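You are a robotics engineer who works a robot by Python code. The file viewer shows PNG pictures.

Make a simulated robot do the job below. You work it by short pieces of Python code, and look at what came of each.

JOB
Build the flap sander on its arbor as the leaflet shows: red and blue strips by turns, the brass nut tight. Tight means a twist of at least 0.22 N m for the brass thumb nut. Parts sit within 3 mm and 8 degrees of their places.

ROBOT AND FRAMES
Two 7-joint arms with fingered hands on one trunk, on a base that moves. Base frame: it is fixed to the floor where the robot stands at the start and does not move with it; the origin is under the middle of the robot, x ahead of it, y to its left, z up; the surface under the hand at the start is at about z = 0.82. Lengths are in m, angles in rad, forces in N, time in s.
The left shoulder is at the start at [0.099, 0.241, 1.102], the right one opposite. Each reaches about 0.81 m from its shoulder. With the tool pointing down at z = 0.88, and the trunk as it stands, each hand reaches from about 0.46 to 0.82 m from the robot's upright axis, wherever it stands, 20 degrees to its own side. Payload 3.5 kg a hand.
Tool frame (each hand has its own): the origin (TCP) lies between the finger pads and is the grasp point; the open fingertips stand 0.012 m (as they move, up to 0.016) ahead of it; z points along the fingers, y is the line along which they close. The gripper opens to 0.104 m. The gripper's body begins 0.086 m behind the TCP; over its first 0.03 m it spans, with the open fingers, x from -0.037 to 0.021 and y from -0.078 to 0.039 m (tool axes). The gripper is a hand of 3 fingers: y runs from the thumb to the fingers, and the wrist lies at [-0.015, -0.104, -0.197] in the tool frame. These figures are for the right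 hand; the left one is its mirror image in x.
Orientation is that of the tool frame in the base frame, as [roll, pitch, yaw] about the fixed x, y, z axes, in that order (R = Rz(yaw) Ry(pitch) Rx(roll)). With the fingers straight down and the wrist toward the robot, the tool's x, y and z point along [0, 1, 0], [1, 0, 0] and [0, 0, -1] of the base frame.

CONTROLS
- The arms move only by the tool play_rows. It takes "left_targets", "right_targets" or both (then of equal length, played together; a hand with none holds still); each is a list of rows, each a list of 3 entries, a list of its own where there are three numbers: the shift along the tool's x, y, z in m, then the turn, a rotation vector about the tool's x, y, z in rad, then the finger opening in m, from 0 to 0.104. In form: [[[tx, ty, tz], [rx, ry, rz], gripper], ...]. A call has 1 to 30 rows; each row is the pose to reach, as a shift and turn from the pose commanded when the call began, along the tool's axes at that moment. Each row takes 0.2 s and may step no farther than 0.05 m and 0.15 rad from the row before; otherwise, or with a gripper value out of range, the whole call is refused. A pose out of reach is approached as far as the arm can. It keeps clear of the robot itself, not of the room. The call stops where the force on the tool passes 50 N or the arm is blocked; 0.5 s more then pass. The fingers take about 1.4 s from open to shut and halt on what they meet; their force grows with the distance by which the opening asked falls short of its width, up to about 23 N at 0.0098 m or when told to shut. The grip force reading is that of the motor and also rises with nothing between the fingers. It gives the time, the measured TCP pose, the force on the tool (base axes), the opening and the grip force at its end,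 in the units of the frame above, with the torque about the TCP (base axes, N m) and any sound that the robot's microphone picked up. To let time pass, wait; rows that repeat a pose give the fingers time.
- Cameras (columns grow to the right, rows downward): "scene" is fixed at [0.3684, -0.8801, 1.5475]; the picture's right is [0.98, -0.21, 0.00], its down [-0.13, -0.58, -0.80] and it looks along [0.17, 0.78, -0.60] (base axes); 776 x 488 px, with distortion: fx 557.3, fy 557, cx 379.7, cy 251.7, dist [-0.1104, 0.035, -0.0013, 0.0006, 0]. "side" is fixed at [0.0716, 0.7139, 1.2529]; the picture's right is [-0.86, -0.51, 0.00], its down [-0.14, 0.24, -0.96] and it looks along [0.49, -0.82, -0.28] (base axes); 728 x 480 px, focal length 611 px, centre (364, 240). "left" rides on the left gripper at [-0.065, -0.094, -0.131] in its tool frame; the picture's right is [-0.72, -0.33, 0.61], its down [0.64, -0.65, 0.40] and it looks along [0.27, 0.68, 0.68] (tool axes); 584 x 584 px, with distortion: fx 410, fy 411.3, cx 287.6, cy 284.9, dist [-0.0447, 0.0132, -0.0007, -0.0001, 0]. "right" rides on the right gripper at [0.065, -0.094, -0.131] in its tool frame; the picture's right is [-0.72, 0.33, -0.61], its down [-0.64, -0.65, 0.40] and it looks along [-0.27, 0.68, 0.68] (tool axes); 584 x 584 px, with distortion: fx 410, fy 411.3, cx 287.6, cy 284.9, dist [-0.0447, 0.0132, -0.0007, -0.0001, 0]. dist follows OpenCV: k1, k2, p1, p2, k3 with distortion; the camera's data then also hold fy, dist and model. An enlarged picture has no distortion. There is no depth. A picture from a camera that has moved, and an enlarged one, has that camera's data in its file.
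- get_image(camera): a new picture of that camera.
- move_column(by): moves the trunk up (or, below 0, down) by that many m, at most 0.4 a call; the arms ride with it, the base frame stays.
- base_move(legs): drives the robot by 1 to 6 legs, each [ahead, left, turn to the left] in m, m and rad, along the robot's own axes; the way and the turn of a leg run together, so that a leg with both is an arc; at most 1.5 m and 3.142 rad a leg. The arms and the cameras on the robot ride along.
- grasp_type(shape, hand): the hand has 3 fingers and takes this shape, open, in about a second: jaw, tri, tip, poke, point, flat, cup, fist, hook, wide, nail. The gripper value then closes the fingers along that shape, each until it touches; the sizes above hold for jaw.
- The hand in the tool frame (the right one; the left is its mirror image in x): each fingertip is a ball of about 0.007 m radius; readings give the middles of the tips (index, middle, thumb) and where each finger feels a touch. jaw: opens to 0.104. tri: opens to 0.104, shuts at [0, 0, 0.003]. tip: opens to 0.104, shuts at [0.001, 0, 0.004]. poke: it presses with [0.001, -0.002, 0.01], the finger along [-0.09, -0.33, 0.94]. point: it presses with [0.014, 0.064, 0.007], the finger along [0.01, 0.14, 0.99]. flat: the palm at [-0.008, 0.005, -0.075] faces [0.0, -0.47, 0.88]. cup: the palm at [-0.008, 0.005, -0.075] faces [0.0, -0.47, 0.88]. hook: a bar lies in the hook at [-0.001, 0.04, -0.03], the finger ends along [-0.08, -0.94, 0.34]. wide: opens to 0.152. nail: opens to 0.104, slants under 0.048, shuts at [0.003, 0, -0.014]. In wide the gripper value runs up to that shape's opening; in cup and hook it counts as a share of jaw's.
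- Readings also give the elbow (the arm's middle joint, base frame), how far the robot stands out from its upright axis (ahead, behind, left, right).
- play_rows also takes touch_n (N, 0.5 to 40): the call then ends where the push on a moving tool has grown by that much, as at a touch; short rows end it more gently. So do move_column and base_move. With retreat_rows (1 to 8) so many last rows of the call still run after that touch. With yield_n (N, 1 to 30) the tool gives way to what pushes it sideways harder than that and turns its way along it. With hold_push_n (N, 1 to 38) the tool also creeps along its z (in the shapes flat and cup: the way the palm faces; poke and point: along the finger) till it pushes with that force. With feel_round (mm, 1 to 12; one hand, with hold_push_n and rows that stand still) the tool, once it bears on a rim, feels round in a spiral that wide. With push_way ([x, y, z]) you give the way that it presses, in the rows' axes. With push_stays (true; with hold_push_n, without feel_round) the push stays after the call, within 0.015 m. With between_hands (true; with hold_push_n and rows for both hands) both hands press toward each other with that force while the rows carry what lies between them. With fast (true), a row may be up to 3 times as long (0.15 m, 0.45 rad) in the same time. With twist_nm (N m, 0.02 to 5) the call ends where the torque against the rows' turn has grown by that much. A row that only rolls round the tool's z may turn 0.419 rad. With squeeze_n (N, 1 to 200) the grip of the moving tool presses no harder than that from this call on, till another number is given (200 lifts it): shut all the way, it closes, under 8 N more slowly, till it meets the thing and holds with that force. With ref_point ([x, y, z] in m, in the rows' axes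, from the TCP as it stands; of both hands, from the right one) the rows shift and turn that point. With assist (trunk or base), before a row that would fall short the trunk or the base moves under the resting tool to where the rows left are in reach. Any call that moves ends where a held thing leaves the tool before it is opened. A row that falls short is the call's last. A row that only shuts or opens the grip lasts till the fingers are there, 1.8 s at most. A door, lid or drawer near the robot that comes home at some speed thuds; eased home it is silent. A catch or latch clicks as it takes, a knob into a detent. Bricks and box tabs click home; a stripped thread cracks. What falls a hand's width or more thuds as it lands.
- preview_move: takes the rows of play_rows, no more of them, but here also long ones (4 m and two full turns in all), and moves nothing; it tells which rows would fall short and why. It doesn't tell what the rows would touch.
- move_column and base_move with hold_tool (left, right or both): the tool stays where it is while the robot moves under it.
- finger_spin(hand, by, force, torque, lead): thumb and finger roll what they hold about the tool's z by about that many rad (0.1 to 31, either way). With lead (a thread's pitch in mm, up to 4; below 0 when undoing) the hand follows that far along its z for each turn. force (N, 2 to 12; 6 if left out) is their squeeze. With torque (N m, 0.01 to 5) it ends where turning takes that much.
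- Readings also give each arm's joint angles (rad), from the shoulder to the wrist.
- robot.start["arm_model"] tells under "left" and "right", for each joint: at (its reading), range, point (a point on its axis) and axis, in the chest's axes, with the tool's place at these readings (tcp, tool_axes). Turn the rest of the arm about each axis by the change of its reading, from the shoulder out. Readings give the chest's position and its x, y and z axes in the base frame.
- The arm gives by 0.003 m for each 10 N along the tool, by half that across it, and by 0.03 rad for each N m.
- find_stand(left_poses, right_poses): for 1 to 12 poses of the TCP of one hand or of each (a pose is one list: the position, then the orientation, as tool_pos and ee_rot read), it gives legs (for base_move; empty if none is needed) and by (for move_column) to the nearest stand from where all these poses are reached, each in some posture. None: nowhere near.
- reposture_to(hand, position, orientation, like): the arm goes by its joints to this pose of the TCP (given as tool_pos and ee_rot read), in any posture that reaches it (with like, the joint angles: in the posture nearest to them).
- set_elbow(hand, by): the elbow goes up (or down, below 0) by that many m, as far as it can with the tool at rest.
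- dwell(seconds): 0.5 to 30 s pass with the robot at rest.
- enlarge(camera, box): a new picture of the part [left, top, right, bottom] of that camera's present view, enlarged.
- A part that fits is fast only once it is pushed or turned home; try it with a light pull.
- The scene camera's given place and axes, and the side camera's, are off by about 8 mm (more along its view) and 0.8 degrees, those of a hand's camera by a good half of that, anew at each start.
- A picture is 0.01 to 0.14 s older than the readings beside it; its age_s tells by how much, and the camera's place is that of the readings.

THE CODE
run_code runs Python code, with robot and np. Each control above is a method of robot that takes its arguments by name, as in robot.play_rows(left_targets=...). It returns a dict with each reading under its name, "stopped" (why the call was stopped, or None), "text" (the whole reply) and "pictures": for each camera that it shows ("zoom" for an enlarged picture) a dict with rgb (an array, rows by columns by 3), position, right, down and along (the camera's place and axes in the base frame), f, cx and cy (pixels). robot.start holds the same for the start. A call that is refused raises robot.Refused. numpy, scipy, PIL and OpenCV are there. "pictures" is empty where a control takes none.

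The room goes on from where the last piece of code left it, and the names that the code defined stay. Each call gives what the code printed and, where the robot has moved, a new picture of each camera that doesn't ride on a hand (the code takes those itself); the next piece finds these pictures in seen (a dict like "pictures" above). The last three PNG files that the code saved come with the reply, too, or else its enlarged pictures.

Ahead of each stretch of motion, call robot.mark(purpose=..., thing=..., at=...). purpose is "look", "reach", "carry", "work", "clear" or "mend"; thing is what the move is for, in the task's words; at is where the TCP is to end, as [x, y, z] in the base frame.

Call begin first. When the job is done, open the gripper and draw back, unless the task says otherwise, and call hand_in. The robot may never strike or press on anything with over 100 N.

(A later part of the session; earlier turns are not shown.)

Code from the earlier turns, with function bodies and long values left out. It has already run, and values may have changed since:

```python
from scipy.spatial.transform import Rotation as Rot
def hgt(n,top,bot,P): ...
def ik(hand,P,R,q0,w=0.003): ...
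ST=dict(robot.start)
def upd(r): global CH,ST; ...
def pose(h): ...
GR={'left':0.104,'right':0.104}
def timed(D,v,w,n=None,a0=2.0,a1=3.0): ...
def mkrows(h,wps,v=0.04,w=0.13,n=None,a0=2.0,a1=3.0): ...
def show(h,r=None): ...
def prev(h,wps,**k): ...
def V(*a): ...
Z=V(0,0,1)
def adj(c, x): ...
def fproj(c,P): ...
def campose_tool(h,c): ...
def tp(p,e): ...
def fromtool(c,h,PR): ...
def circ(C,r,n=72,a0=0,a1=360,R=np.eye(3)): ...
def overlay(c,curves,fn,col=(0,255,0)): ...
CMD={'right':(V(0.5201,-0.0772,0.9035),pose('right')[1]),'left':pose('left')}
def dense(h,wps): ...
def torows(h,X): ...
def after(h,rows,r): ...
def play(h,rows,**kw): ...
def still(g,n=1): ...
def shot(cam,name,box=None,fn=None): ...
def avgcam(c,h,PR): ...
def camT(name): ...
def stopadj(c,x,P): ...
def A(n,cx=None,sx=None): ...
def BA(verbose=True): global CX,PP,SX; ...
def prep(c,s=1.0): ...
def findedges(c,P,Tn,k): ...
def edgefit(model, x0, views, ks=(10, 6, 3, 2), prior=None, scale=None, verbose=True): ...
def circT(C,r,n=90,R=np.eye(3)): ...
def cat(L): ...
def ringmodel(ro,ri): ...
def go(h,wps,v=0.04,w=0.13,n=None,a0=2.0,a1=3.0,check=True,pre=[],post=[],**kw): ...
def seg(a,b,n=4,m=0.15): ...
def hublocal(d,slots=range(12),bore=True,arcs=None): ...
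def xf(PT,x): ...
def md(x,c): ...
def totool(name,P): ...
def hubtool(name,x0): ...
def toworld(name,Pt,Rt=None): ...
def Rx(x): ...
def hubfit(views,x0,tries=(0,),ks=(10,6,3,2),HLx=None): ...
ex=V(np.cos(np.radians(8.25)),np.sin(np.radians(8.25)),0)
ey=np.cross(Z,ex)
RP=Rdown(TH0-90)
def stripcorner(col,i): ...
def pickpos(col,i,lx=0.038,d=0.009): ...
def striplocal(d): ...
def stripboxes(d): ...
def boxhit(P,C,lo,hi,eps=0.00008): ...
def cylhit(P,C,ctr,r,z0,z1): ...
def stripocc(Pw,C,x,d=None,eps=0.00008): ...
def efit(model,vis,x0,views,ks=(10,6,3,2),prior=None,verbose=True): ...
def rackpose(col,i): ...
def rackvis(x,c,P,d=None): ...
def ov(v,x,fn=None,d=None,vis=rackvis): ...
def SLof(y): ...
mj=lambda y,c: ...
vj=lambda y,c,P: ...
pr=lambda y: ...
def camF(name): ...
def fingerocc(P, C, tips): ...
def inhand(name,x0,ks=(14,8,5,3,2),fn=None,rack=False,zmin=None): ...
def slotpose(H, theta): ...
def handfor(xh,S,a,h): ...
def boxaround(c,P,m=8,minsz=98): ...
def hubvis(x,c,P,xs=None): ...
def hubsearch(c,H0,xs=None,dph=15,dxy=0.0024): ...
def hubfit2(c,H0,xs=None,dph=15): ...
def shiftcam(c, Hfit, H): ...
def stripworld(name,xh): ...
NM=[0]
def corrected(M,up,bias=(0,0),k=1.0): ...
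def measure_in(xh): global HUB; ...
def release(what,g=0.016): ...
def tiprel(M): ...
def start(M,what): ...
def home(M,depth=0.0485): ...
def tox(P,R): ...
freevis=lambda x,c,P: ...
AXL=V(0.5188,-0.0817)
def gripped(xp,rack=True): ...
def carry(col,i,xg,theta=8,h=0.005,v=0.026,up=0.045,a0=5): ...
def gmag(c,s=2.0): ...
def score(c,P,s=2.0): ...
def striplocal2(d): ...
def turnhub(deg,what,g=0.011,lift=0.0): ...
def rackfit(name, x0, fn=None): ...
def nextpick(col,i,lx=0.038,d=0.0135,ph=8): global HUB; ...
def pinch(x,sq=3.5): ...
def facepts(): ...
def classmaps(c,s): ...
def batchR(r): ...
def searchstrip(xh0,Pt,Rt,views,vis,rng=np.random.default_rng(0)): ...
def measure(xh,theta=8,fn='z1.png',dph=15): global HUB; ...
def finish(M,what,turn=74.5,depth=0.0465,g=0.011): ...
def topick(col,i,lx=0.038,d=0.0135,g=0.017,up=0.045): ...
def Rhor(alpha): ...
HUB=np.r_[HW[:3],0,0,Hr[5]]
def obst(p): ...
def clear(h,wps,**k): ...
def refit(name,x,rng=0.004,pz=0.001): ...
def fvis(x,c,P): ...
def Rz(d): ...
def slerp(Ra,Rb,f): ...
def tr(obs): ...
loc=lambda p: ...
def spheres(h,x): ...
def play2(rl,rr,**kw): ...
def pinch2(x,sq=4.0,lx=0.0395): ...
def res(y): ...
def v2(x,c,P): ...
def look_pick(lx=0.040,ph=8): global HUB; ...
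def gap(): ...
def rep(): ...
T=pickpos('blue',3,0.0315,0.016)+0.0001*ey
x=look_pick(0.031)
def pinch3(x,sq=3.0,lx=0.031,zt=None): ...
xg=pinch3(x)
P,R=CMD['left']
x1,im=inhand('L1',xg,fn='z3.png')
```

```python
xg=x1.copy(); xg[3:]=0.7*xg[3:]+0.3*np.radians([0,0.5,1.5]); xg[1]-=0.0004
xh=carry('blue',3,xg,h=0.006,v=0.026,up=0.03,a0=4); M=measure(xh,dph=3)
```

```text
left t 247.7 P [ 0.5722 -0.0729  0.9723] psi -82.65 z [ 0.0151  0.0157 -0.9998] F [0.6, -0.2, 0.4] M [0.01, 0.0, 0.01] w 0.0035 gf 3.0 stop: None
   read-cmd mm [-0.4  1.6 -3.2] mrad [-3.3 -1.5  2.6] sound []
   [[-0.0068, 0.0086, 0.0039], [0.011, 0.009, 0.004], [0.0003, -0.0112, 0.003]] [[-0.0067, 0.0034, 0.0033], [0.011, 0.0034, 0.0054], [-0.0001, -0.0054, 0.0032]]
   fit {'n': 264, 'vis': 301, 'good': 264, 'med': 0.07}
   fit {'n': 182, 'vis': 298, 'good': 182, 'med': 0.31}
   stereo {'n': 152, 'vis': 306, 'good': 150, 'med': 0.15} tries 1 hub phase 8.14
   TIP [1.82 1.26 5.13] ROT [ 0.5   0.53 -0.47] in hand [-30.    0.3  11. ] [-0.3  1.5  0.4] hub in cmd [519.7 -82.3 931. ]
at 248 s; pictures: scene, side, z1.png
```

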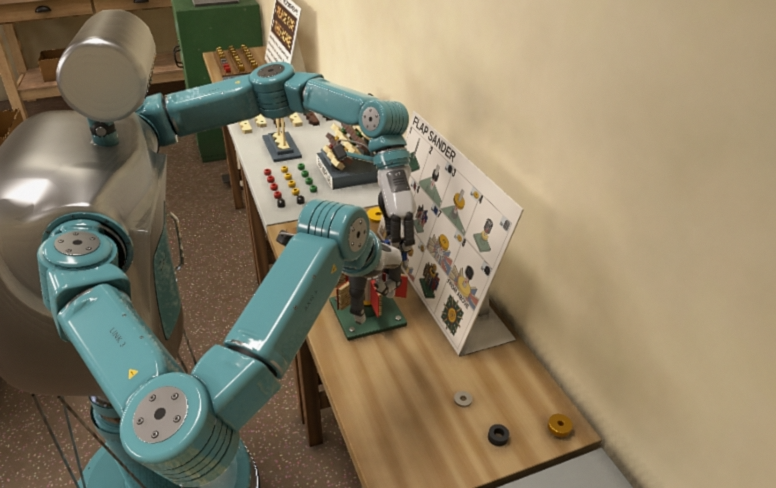

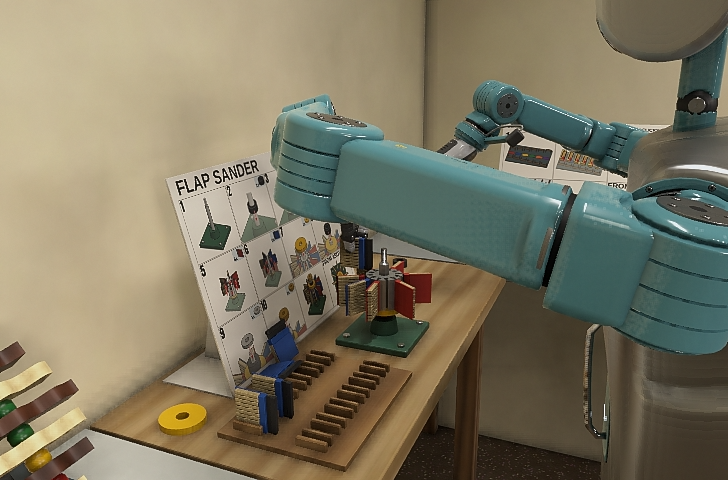

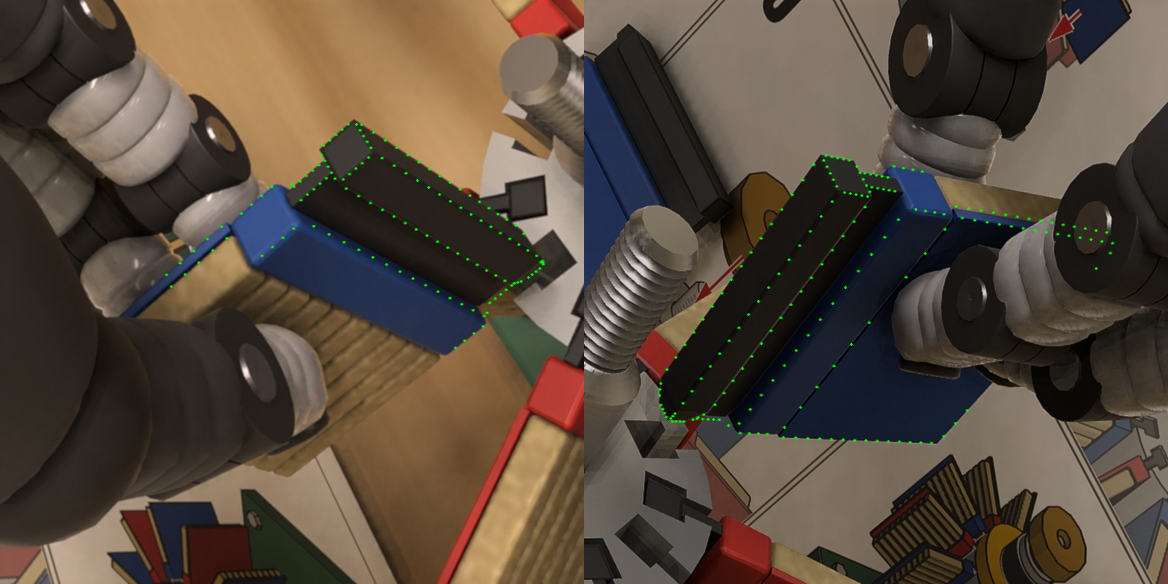

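```python
M=start(M,'blue strip 4'); assert M['ok']
home(M,0.0355)
play('left',still(0.011)); rep()
shot('left','B2l',[200,200,460,460],'z2.png'); shot('right','B2r',[130,90,290,250],'z3.png')
```

```text
left t 249.2 P [ 0.568  -0.0757  0.9584] psi -82.25 z [ 0.0241  0.016  -0.9996] F [-0.2, -0.7, 0.1] M [0.02, 0.0, 0.01] w 0.0035 gf 2.8 stop: None
   read-cmd mm [-2.6 -0.2 -1.7] mrad [ 2.8 -2.3  3. ] sound []
   fit {'n': 249, 'vis': 277, 'good': 249, 'med': 0.09}
   fit {'n': 175, 'vis': 279, 'good': 174, 'med': 0.39}
   stereo {'n': 116, 'vis': 231, 'good': 110, 'med': 0.15} tries 1 hub phase 8.13
   TIP [ -0.31   0.06 -10.02] ROT [ 0.76 -0.77  0.13] in hand [-30.2   0.2  10.7] [0.1 0.7 0.5] hub in cmd [520.5 -81.8 930.1]
left t 250.8 P [ 0.5704 -0.0745  0.9327] psi -82.26 z [ 0.0213  0.0065 -0.9998] F [0.1, -0.1, 0.0] M [0.04, 0.03, 0.02] w 0.0035 gf 3.2 stop: None
   read-cmd mm [-0.7  0.8 -1.7] mrad [ 0.8 -5.2  4. ] sound []
   [[-0.0068, 0.0086, 0.0039], [0.0109, 0.0085, 0.0047], [0.0003, -0.0112, 0.003]] [[-0.0069, 0.0036, 0.004], [0.0105, 0.0033, 0.0053], [-0.0002, -0.0057, 0.0024]]
left t 251.8 P [ 0.5706 -0.0744  0.933 ] psi -82.26 z [ 0.0213  0.0065 -0.9998] F [-0.2, -1.1, 0.0] M [0.01, -0.01, 0.02] w 0.0099 gf 0.1 stop: None
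   read-cmd mm [-0.5  0.9 -1.4] mrad [ 0.8 -5.2  4. ] sound []
   gap 27.6 [[-0.0069, 0.0131, 0.0045], [0.0101, 0.013, 0.0058], [0.0004, -0.0145, 0.0031]] None
at 252 s; pictures: scene, side, z1.png, z2.png, z3.png
```

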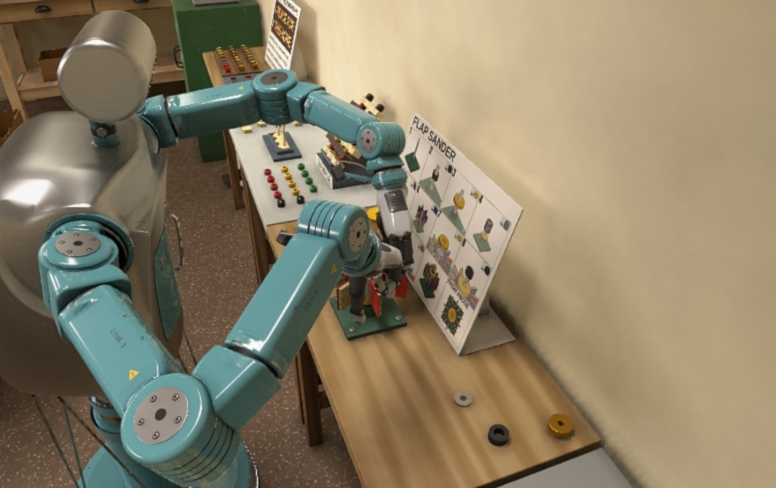

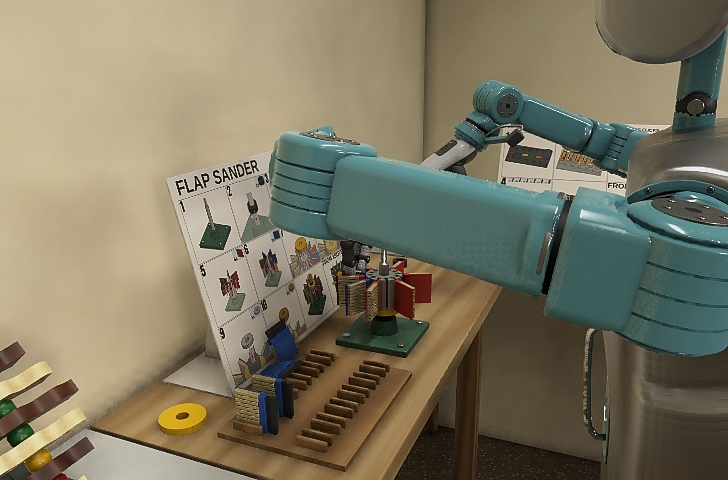

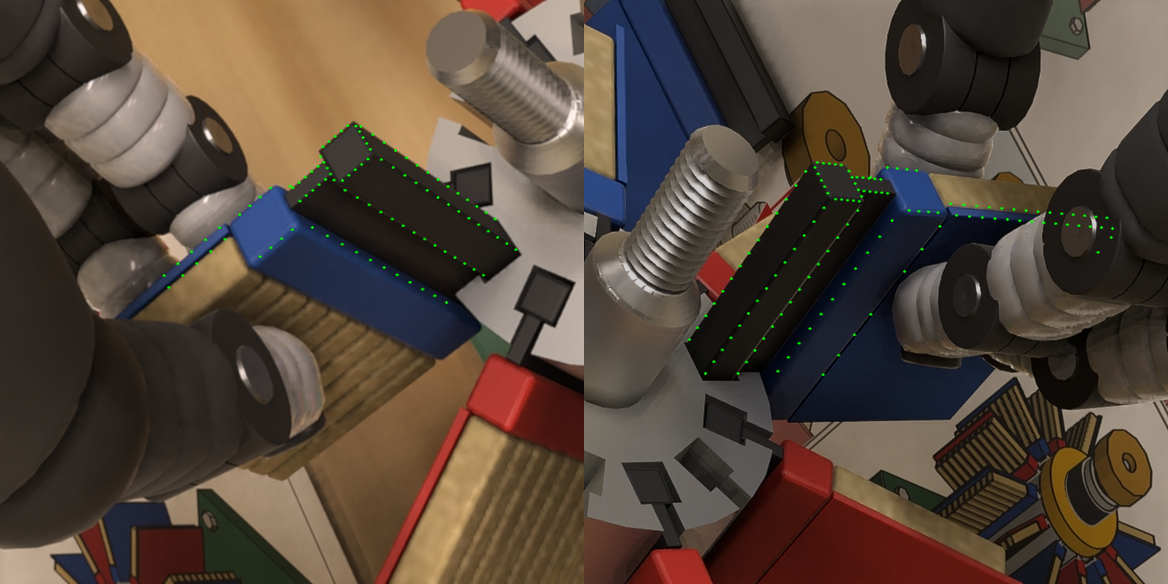

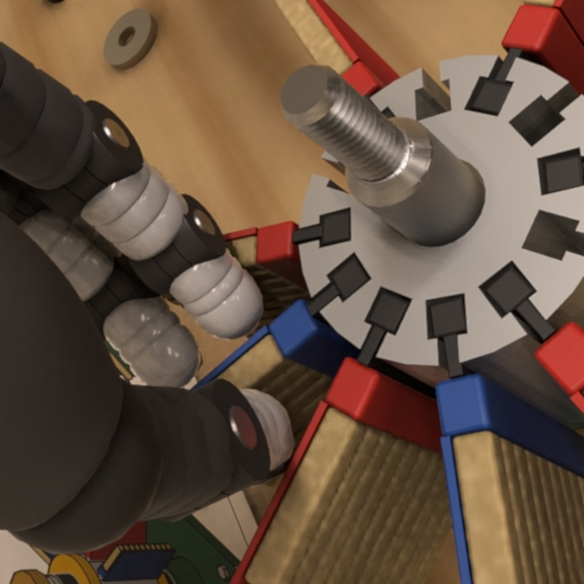

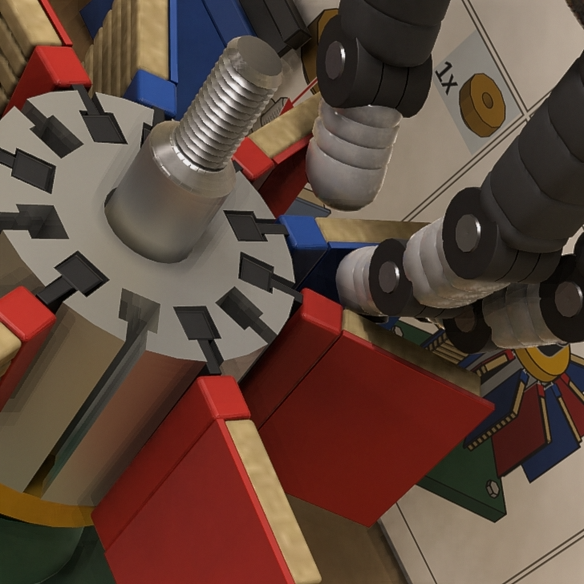

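```python
def turnhub2(deg,what,out=0.009,down=0.008,g=0.011):
    P,R=CMD['left']; ax=V(AXL[0],AXL[1],0); o=R[:,0].copy(); o[2]=0; P1=P+out*o-down*Z
    rows=[[(R.T@(0.7*out*o-0.35*down*Z)).tolist(),[0,0,0],g],[(R.T@(P1-P)).tolist(),[0,0,0],g]]
    N=int(np.ceil(abs(deg)/7.0))+2; tt=np.arange(N)+.5; vel=np.minimum(1,np.minimum(tt/2,(N-tt)/2.5)); u=np.cumsum(vel)/vel.sum()
    for f in u:
        Q=Rz(deg*f); p=ax+Q@(P1-ax)
        rows.append([(R.T@(p-P)).tolist(),Rot.from_matrix(R.T@Q@R).as_rotvec().tolist(),g])
    t=robot.preview_move(left_targets=rows)['text']; assert 'every row is in reach' in t,t
    robot.mark(purpose='work',thing=what,at=p.tolist())
    r=play('left',rows); rep(); return r
turnhub2(73.3-np.degrees(HUB[5]),'hub turned to the next slot')
topick('blue',4,0.0335,0.016,g=0.015); x=look_pick(0.031)
```

```text
left t 255.0 P [ 0.5357 -0.0229  0.9263] psi -17.12 z [ 0.0026  0.0138 -0.9999] F [0.2, -0.7, -0.4] M [0.01, -0.05, 0.04] w 0.0112 gf 0.1 stop: None
   read-cmd mm [-1.9  0.  -0.1] mrad [-3.2 -1.   3.5] sound []
   gap 27.5 [[-0.0058, 0.0129, 0.0036], [0.0113, 0.0131, 0.0042], [0.0004, -0.0145, 0.0031]] None
left t 258.3 P [0.5268 0.1983 0.8654] psi -81.64 z [-0.0042  0.001  -1.    ] F [0.9, -0.1, -0.4] M [0.02, 0.04, 0.0] w 0.0142 gf 0.0 stop: None
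   read-cmd mm [-2.6 -0.6 -1.4] mrad [1.  4.2 2. ] sound []
   [[-0.0062, 0.0157, 0.0046], [0.0109, 0.0136, 0.0035], [0.001, -0.0155, 0.0029]] None
   fit {'n': 71, 'vis': 126, 'good': 71, 'med': 0.22}
   in hand mm [-29.65  -0.41  12.84] deg [-0.2  -0.23  0.31]
   fit {'n': 262, 'vis': 307, 'good': 262, 'med': 0.1}
   hub [ 0.5194 -0.0807  0.9298] 7.982508472677047
at 258 s; pictures: scene, side, z2.png
```

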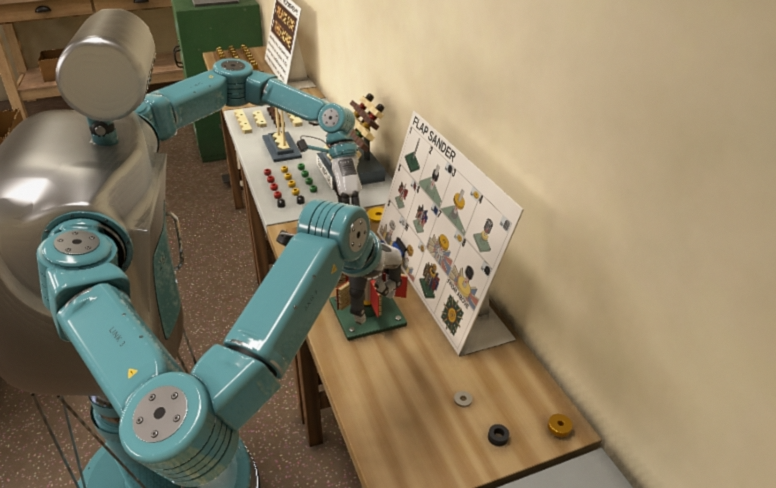

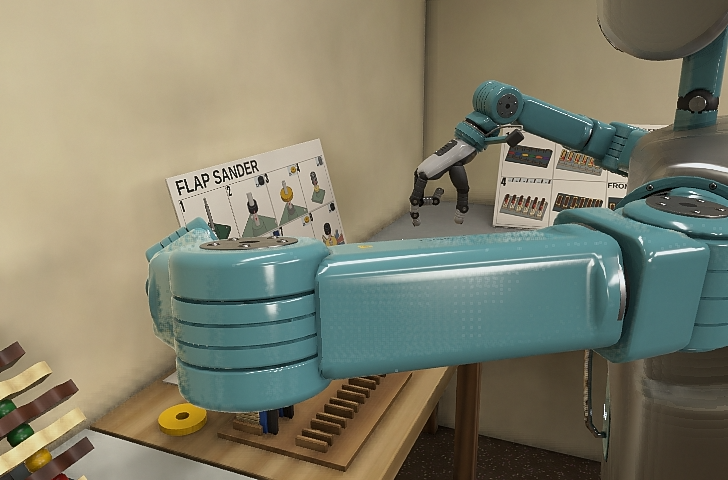

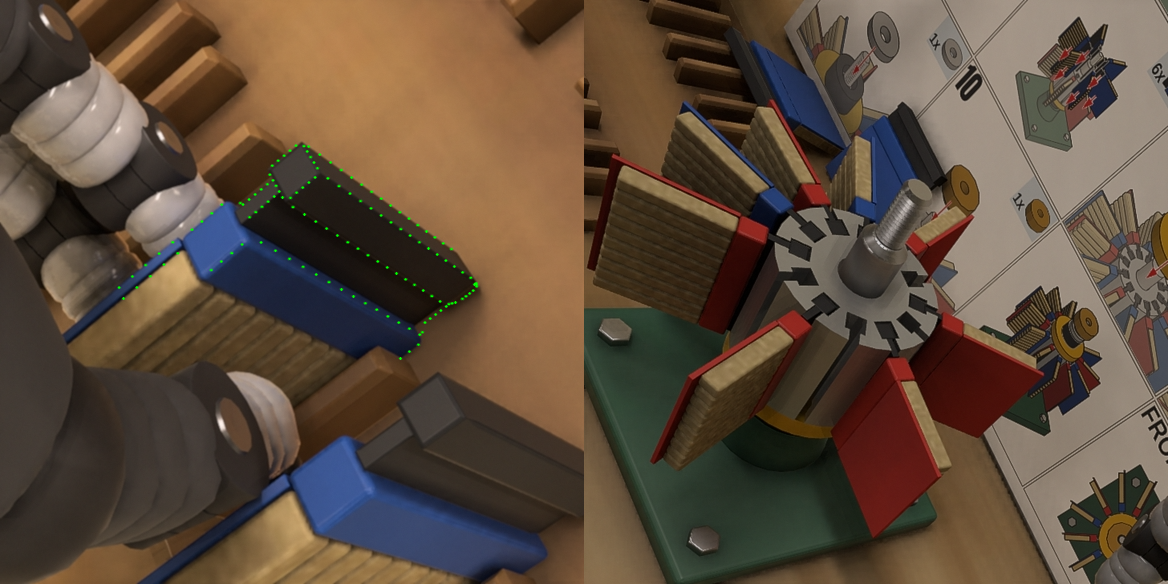

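```python
def liftcarry(i,xg):
    P,R=CMD['left']; robot.mark(purpose='carry',thing='blue strip %d'%(i+1),at=(P+0.022*Z).tolist())
    r=play('left',[[[0,0,-h],[0,0,0],0.0] for h in (0.002,0.007,0.014,0.022)]); rep(); assert not r['stopped']
    NM[0]+=1; n='L%d'%NM[0]; shot('left',n,[230,250,430,450]); x1,im=inhand(n,xg,fn='z3.png')
    assert np.abs(x1-xg)[:3].max()<0.002 and np.abs(x1-xg)[3:].max()<0.06
    x1[3:]=0.7*x1[3:]+0.3*np.radians([0,0.5,1.0]); x1[1]-=0.0004; x1[2]-=0.0007
    return carry('blue',i,x1,h=0.006,v=0.026,up=0.03,a0=4)
HUBC=V(0.5203,-0.0818,0.9308)
xg=pinch3(x,lx=0.0305); xh=liftcarry(4,xg); M=measure(xh,dph=3)
```

```text
left t 259.7 P [0.5266 0.1981 0.8656] psi -81.64 z [-0.0032  0.0011 -1.    ] F [0.2, -0.4, -0.7] M [0.0, 0.01, -0.01] w 0.0036 gf 2.9 stop: None
   read-cmd mm [-2.8 -0.3 -1.2] mrad [1.1 3.2 2. ] sound []
   gap 19.6 [[-0.0064, 0.0095, 0.0042], [0.0114, 0.0101, 0.0034], [0.0002, -0.0099, 0.0037]] [[-0.0054, 0.0041, 0.0047], [0.0106, 0.0038, 0.0034], [0.0003, -0.004, 0.0033]]
   fit {'n': 72, 'vis': 126, 'good': 72, 'med': 0.27}
   in hand mm [-29.08   1.15  13.  ] deg [-0.5   0.52 -1.12]
left t 261.0 P [0.5267 0.1987 0.8859] psi -81.64 z [-0.0032  0.0011 -1.    ] F [-0.1, 1.0, 0.8] M [-0.03, -0.02, 0.0] w 0.0036 gf 2.8 stop: None
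   read-cmd mm [-2.7  0.3 -2.9] mrad [1.1 3.2 2. ] sound []
   gap 20.3 [[-0.0064, 0.0095, 0.0042], [0.0114, 0.0101, 0.0034], [-0.0001, -0.0106, 0.0026]] [[-0.006, 0.0031, 0.003], [0.0116, 0.004, 0.0039], [0.0, -0.0047, 0.003]]
   fit {'n': 58, 'vis': 127, 'good': 57, 'med': 0.18}
   in hand mm [-28.74   0.91  13.35] deg [ 0.43  1.59 -1.31]
left t 265.3 P [ 0.5673 -0.0747  0.9728] psi -81.30 z [ 0.0215 -0.0014 -0.9998] F [-0.2, 0.0, 0.0] M [-0.04, -0.01, -0.02] w 0.0038 gf 3.0 stop: None
   read-cmd mm [-2.6  0.4 -2.2] mrad [0.5 1.2 1.9] sound []
   [[-0.0064, 0.0095, 0.0042], [0.0114, 0.0101, 0.0034], [-0.0001, -0.0106, 0.0026]] [[-0.0062, 0.0029, 0.0039], [0.0116, 0.0043, 0.0039], [0.0001, -0.0038, 0.0027]]
   fit {'n': 261, 'vis': 295, 'good': 261, 'med': 0.09}
   fit {'n': 172, 'vis': 291, 'good': 172, 'med': 0.4}
   stereo {'n': 162, 'vis': 304, 'good': 156, 'med': 0.18} tries 1 hub phase 7.99
   TIP [0.7  0.73 7.04] ROT [-0.03 -0.42 -0.53] in hand [-29.    0.9  13. ] [ 0.2  0.7 -1.2] hub in cmd [519.8 -82.2 930.4]
at 265 s; pictures: scene, side, z3.png, z1.png
```

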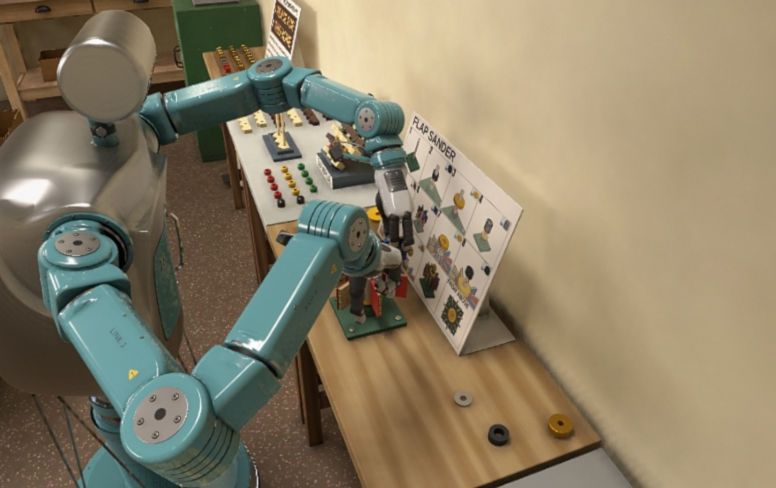

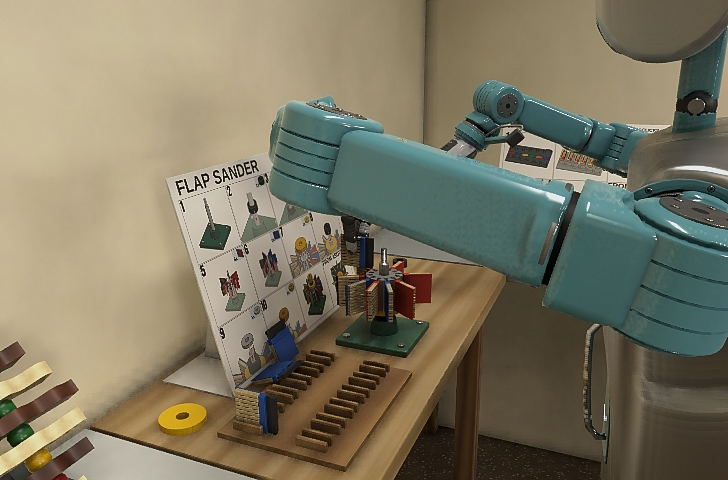

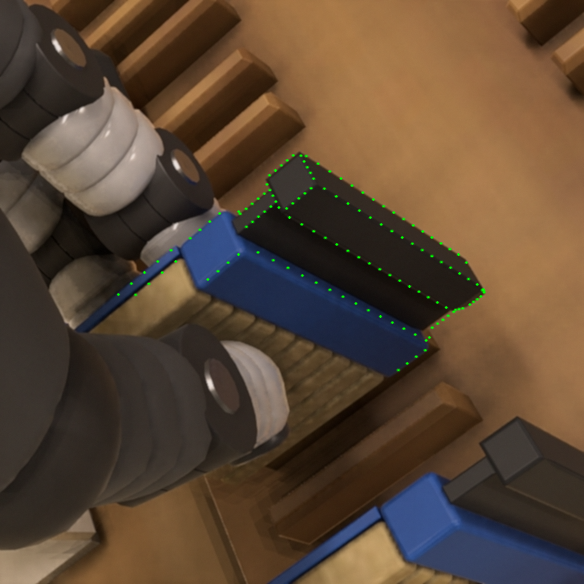

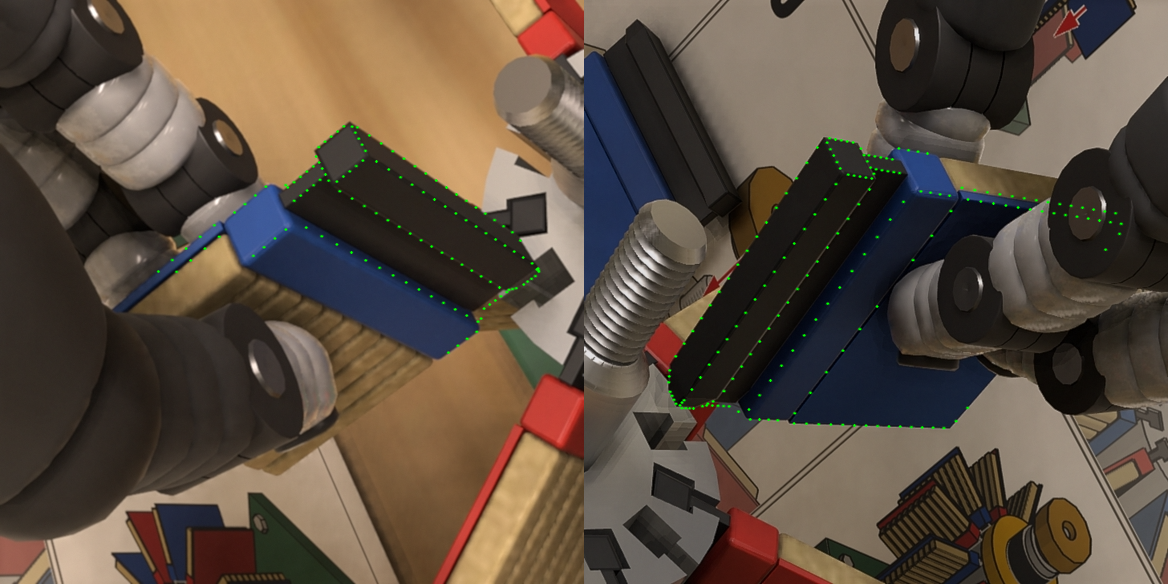

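```python
def finish2(M,what):
    assert M['ok']; M=start(M,what); assert M['ok']
    home(M,0.0499-M['xh'][2]-0.0035)
    play('left',still(0.011)); rep()
    NM[0]+=1; shot('left','B%dl'%NM[0],[200,200,460,460],'z2.png'); shot('right','B%dr'%NM[0],[130,90,290,250],'z3.png'); return M
M=finish2(M,'blue strip 5')
```

```text
left t 267.0 P [ 0.5675 -0.0746  0.9556] psi -80.89 z [ 0.022   0.0019 -0.9998] F [-0.5, 0.3, 0.3] M [0.0, 0.0, 0.03] w 0.0038 gf 2.6 stop: None
   read-cmd mm [-2.   1.1 -1.7] mrad [ 4.1 -5.2  1.5] sound []
   fit {'n': 247, 'vis': 278, 'good': 247, 'med': 0.07}
   fit {'n': 183, 'vis': 280, 'good': 183, 'med': 0.39}
   stereo {'n': 113, 'vis': 230, 'good': 109, 'med': 0.15} tries 1 hub phase 8.05
   TIP [ -0.27  -0.1  -10.6 ] ROT [ 0.26 -0.77  0.06] in hand [-29.    0.8  12.8] [ 0.4  0.5 -1. ] hub in cmd [520.5 -82.  930.2]
left t 268.8 P [ 0.5679 -0.0732  0.9316] psi -80.84 z [ 0.0094 -0.0082 -0.9999] F [1.0, -0.8, 0.3] M [0.03, -0.01, 0.01] w 0.0038 gf 3.0 stop: None
   read-cmd mm [-2.1  2.3 -2.5] mrad [-2.8  1.1  2.9] sound []
   [[-0.0064, 0.0095, 0.0042], [0.0114, 0.0101, 0.0034], [-0.0001, -0.0106, 0.0026]] [[-0.0067, 0.0028, 0.0039], [0.0103, 0.0046, 0.0033], [0.0008, -0.0044, 0.0033]]
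left t 269.7 P [ 0.5678 -0.0732  0.9315] psi -80.84 z [ 0.0094 -0.0082 -0.9999] F [0.2, 0.3, 0.0] M [-0.02, -0.02, -0.04] w 0.0092 gf 0.0 stop: None
   read-cmd mm [-2.2  2.3 -2.6] mrad [-2.8  1.1  2.9] sound []
   gap 26.2 [[-0.0055, 0.0129, 0.0032], [0.0107, 0.013, 0.0038], [-0.0002, -0.0133, 0.003]] None
at 270 s; pictures: scene, side, z1.png, z2.png, z3.png
```

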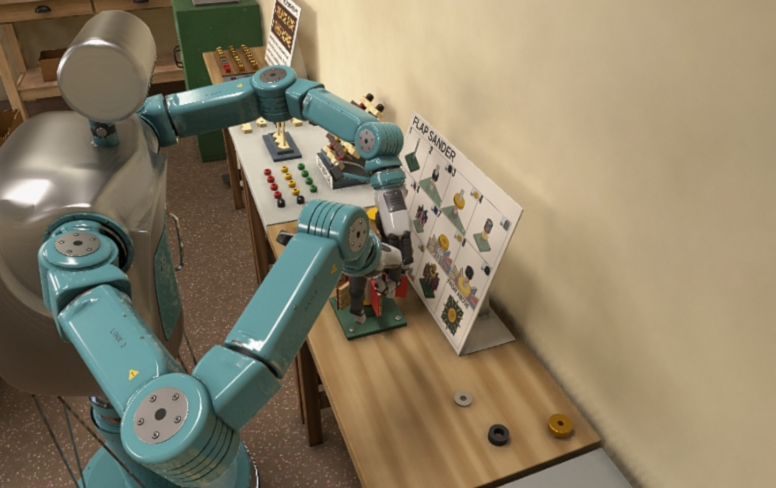

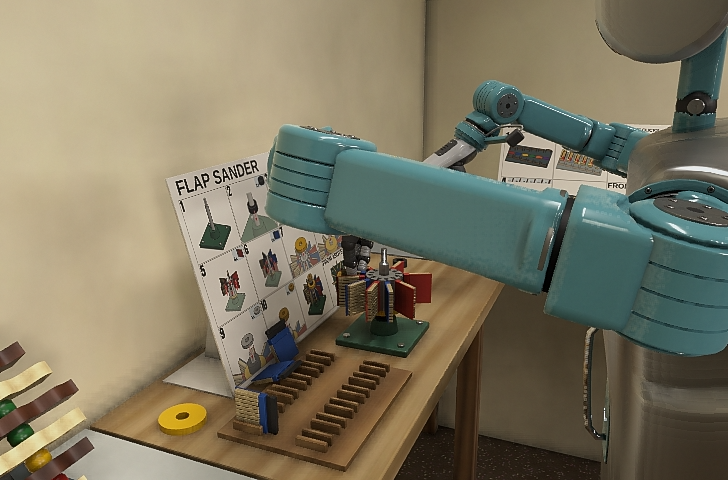

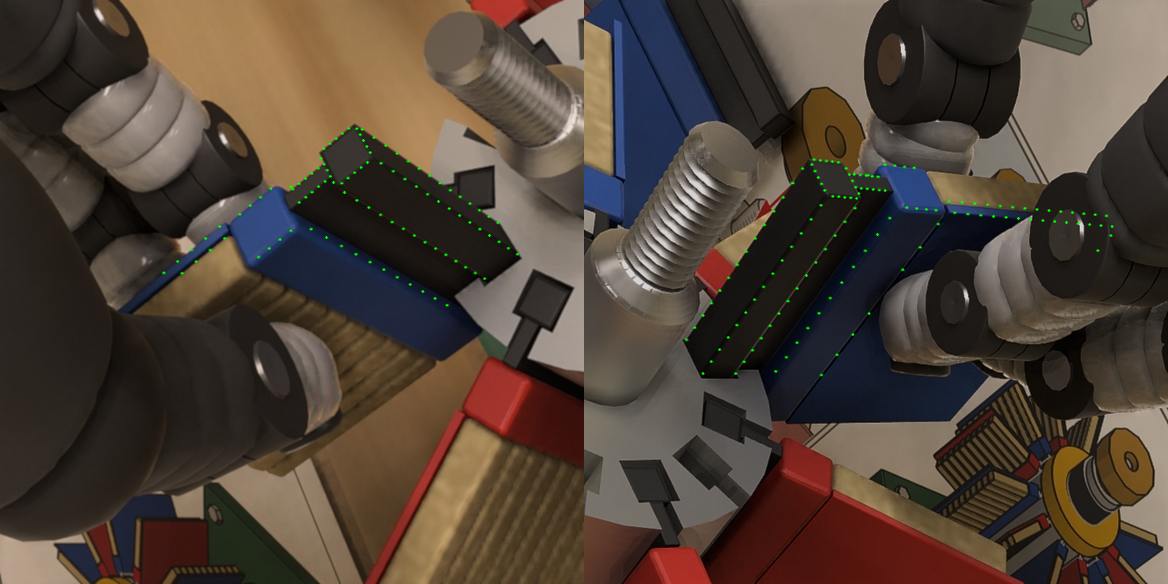

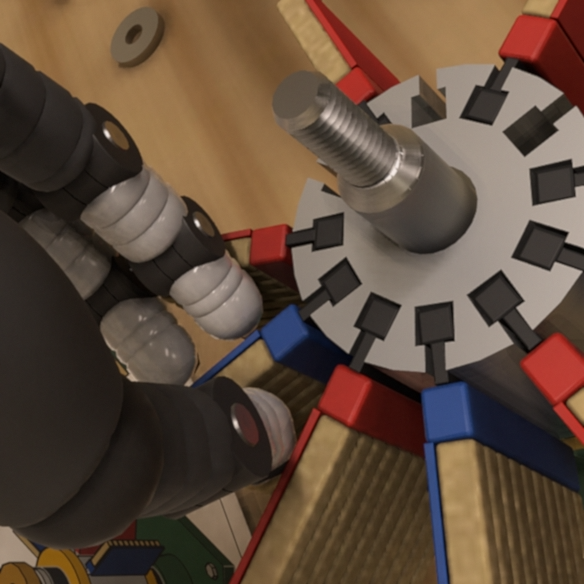

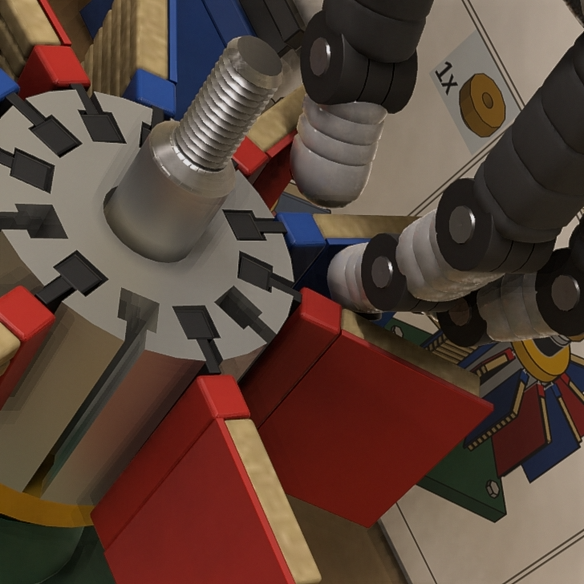

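```python
turnhub2(73.3-np.degrees(HUB[5]),'hub turned to the next slot',out=0.0105,down=0.007)
topick('blue',5,0.0345,0.016,g=0.015); x=look_pick(0.031)
```

```text
left t 272.8 P [ 0.5374 -0.0206  0.9251] psi -15.63 z [ 0.0068  0.0147 -0.9999] F [-0.1, 0.0, 0.7] M [0.04, -0.02, 0.01] w 0.0106 gf 0.0 stop: None
   read-cmd mm [-0.   1.9 -2. ] mrad [7.4 2.5 2.2] sound []
   gap 25.4 [[-0.0057, 0.0116, 0.0044], [0.0107, 0.013, 0.0038], [-0.0002, -0.0133, 0.003]] None
left t 276.4 P [0.5229 0.2377 0.865 ] psi -81.58 z [-0.0002  0.0016 -1.    ] F [-0.2, 0.3, -0.1] M [-0.01, 0.03, 0.0] w 0.0143 gf 0.0 stop: None
   read-cmd mm [-2.1  2.  -1.8] mrad [1.6 0.2 3. ] sound []
   [[-0.0065, 0.0134, 0.0037], [0.0107, 0.0143, 0.0038], [-0.0003, -0.0158, 0.0027]] None
   fit {'n': 71, 'vis': 128, 'good': 70, 'med': 0.3}
   in hand mm [-31.41  -1.43  12.98] deg [-0.04 -0.05  0.45]
   fit {'n': 254, 'vis': 307, 'good': 254, 'med': 0.12}
   hub [ 0.5195 -0.0808  0.9297] 8.911727769486394
at 276 s; pictures: scene, side, z2.png
```

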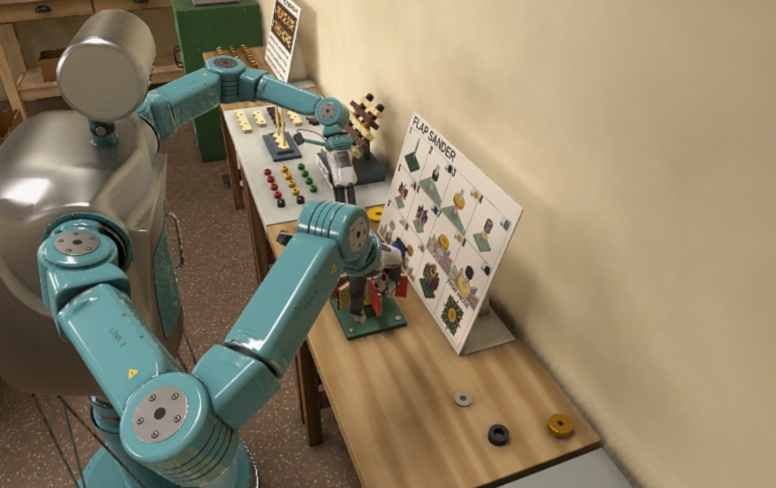

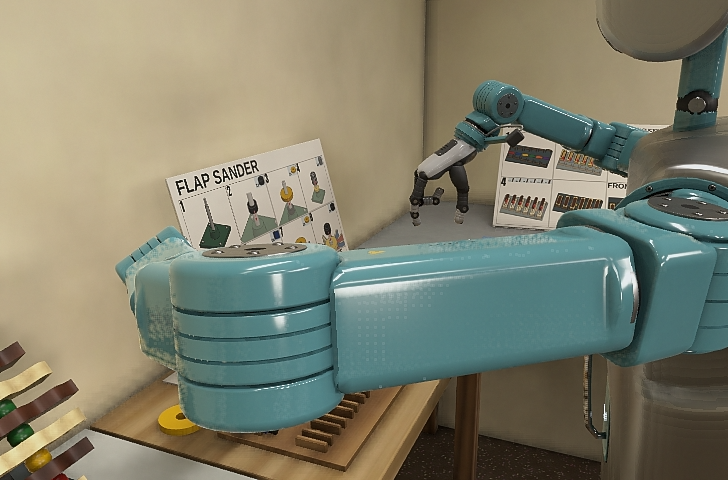

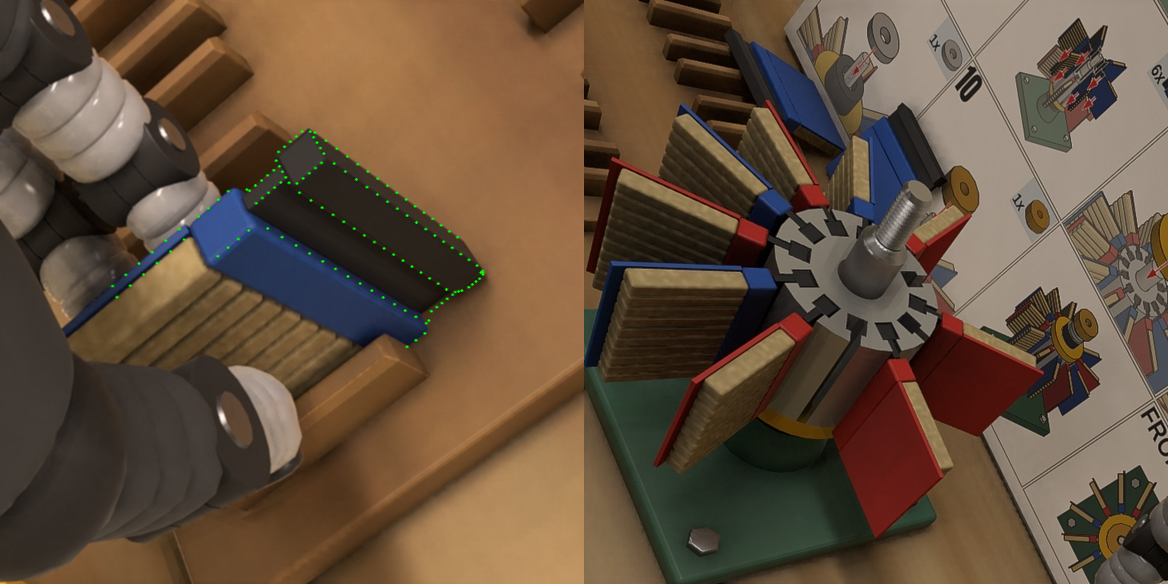

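```python
xg=pinch3(x,lx=0.031); xh=liftcarry(5,xg); M=measure(xh,dph=3)
```

```text
left t 277.5 P [0.5229 0.2354 0.8646] psi -81.58 z [ 0.0008  0.0017 -1.    ] F [-1.2, 0.1, 0.6] M [0.01, 0.05, 0.0] w 0.0042 gf 3.2 stop: None
   read-cmd mm [-2.3  1.2 -2.2] mrad [ 1.7 -0.8  3. ] sound []
   gap 19.6 [[-0.0063, 0.0118, 0.0041], [0.0116, 0.0098, 0.0034], [0.0002, -0.0086, 0.0027]] [[-0.0061, 0.0054, 0.0039], [0.0118, 0.0043, 0.0041], [-0.0001, -0.0035, 0.0029]]
   fit {'n': 77, 'vis': 127, 'good': 77, 'med': 0.21}
   in hand mm [-30.95  -2.06  13.08] deg [0.24 0.04 3.11]
left t 278.8 P [0.5217 0.2351 0.8872] psi -81.58 z [-0.0002  0.0016 -1.    ] F [0.4, -0.6, 0.5] M [-0.01, 0.02, 0.01] w 0.0044 gf 3.0 stop: None
   read-cmd mm [-3.5  0.9 -1.6] mrad [1.6 0.2 3. ] sound []
   gap 19.6 [[-0.0063, 0.0118, 0.0041], [0.0116, 0.0098, 0.0034], [0.0002, -0.0086, 0.0027]] [[-0.0057, 0.005, 0.0033], [0.0106, 0.0042, 0.0033], [-0.0006, -0.0029, 0.0029]]
   fit {'n': 69, 'vis': 127, 'good': 69, 'med': 0.22}
   in hand mm [-30.79  -2.26  14.34] deg [-0.07  1.09  4.92]
left t 283.1 P [ 0.5713 -0.0708  0.9707] psi -84.33 z [ 0.0168  0.0033 -0.9999] F [-0.1, 0.4, 0.9] M [0.02, 0.04, -0.02] w 0.0042 gf 2.9 stop: None
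   read-cmd mm [-0.4  2.3 -3.2] mrad [ 0.8 -1.   8.8] sound []
   [[-0.0063, 0.0118, 0.0041], [0.0116, 0.0098, 0.0034], [0.0002, -0.0086, 0.0027]] [[-0.0057, 0.0046, 0.0044], [0.0107, 0.0037, 0.0043], [0.0001, -0.0028, 0.003]]
   fit {'n': 267, 'vis': 298, 'good': 267, 'med': 0.09}
   fit {'n': 188, 'vis': 292, 'good': 187, 'med': 0.33}
   stereo {'n': 151, 'vis': 306, 'good': 145, 'med': 0.17} tries 1 hub phase 8.9
   TIP [0.93 0.21 6.43] ROT [0.47 0.37 1.36] in hand [-30.4  -3.4  13.2] [0.4 1.4 4.7] hub in cmd [519.5 -82.6 930.2]
at 283 s; pictures: scene, side, z3.png, z1.png
```

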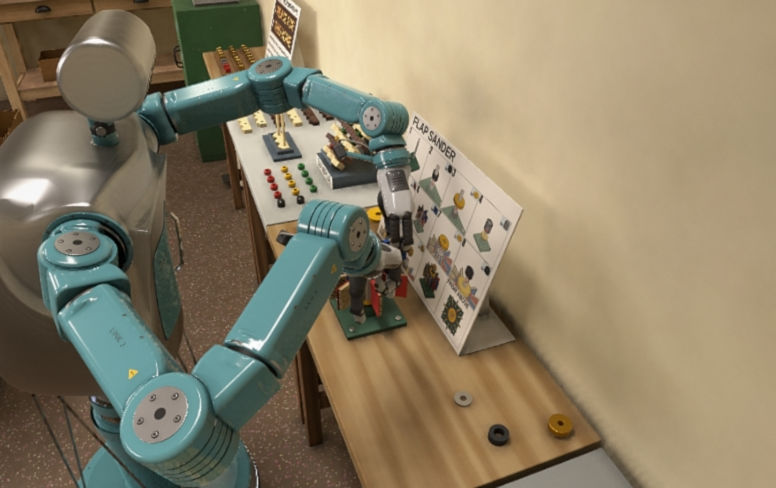

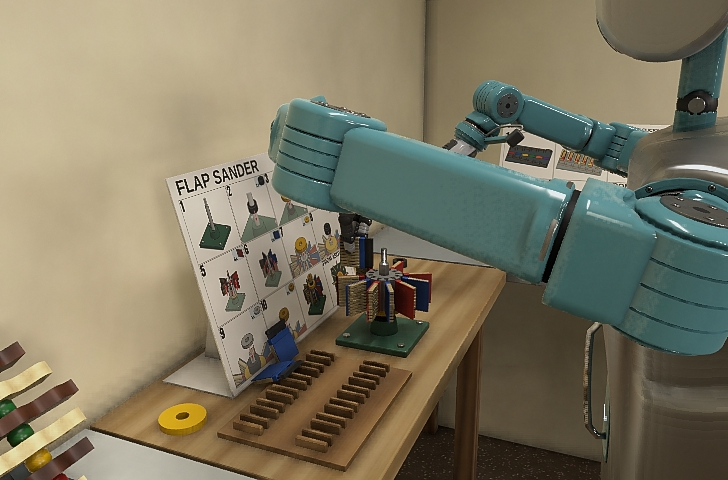

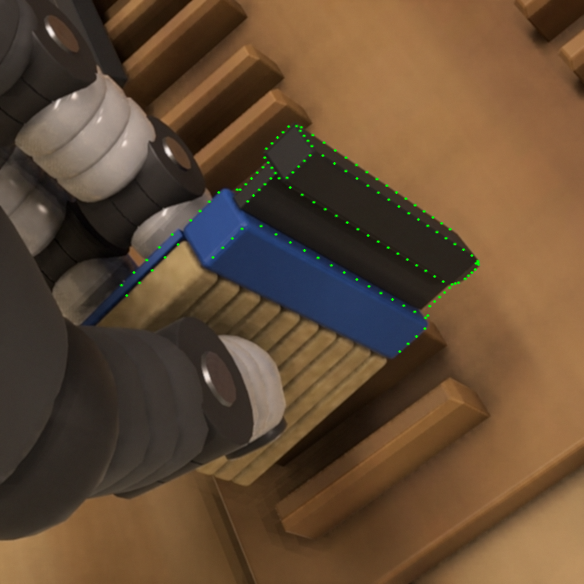

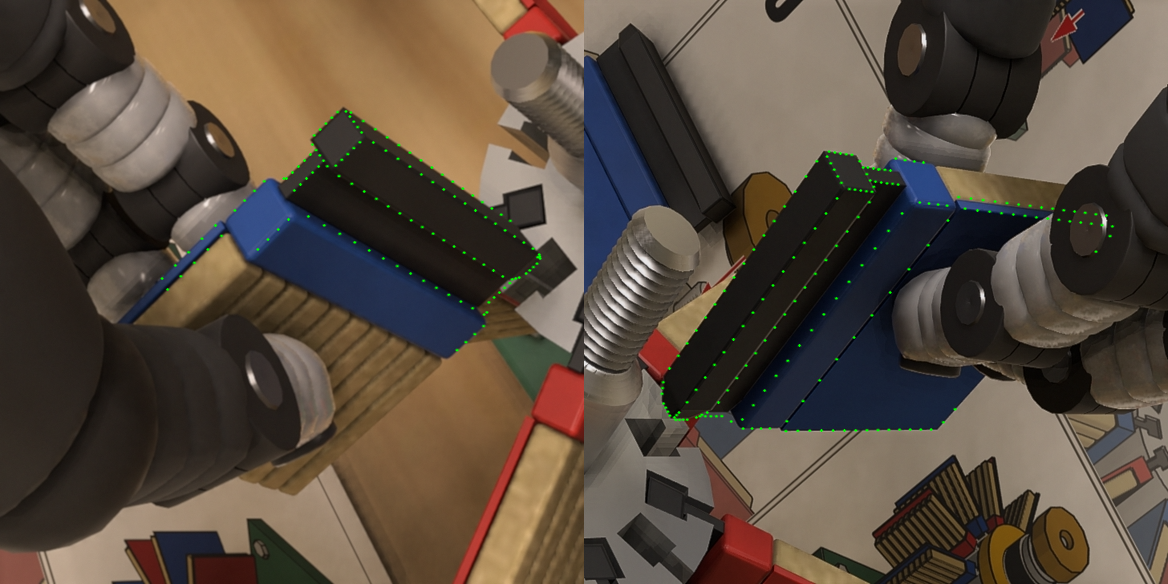

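```python
M=finish2(M,'blue strip 6')
```

```text
left t 284.7 P [ 0.5683 -0.073   0.9544] psi -85.64 z [ 0.0158  0.0038 -0.9999] F [-0.3, -0.5, -0.4] M [-0.02, 0.0, 0.02] w 0.0042 gf 2.8 stop: None
   read-cmd mm [-2.4  0.8 -2.7] mrad [7.4 6.1 4.9] sound []
   fit {'n': 249, 'vis': 282, 'good': 249, 'med': 0.09}
   fit {'n': 182, 'vis': 272, 'good': 182, 'med': 0.32}
   stereo {'n': 110, 'vis': 229, 'good': 104, 'med': 0.19} tries 3 hub phase 8.92
   TIP [ -0.47   0.48 -10.81] ROT [0.54 0.09 0.2 ] in hand [-30.4  -3.5  12.9] [0.5 1.1 4.8] hub in cmd [520.1 -82.8 930.4]
left t 286.5 P [ 0.5688 -0.0732  0.9317] psi -85.66 z [ 0.0237 -0.0088 -0.9997] F [0.1, 1.1, 0.5] M [0.0, -0.01, -0.01] w 0.0042 gf 3.0 stop: None
   read-cmd mm [-2.4  0.9 -2.7] mrad [-0.7 -0.3  6.4] sound []
   [[-0.0063, 0.0118, 0.0041], [0.0111, 0.0093, 0.0045], [0.0002, -0.0086, 0.0027]] [[-0.0056, 0.0049, 0.0045], [0.0113, 0.004, 0.0043], [0.0007, -0.0032, 0.0028]]
left t 287.5 P [ 0.5688 -0.0734  0.932 ] psi -85.66 z [ 0.0237 -0.0088 -0.9997] F [-0.3, -0.5, 0.1] M [-0.01, 0.0, 0.0] w 0.0102 gf 0.0 stop: None
   read-cmd mm [-2.4  0.7 -2.4] mrad [-0.7 -0.3  6.4] sound []
   gap 26.4 [[-0.0057, 0.0128, 0.0043], [0.0106, 0.013, 0.0044], [0.0001, -0.0135, 0.0027]] None
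at 288 s; pictures: scene, side, z1.png, z2.png, z3.png
```

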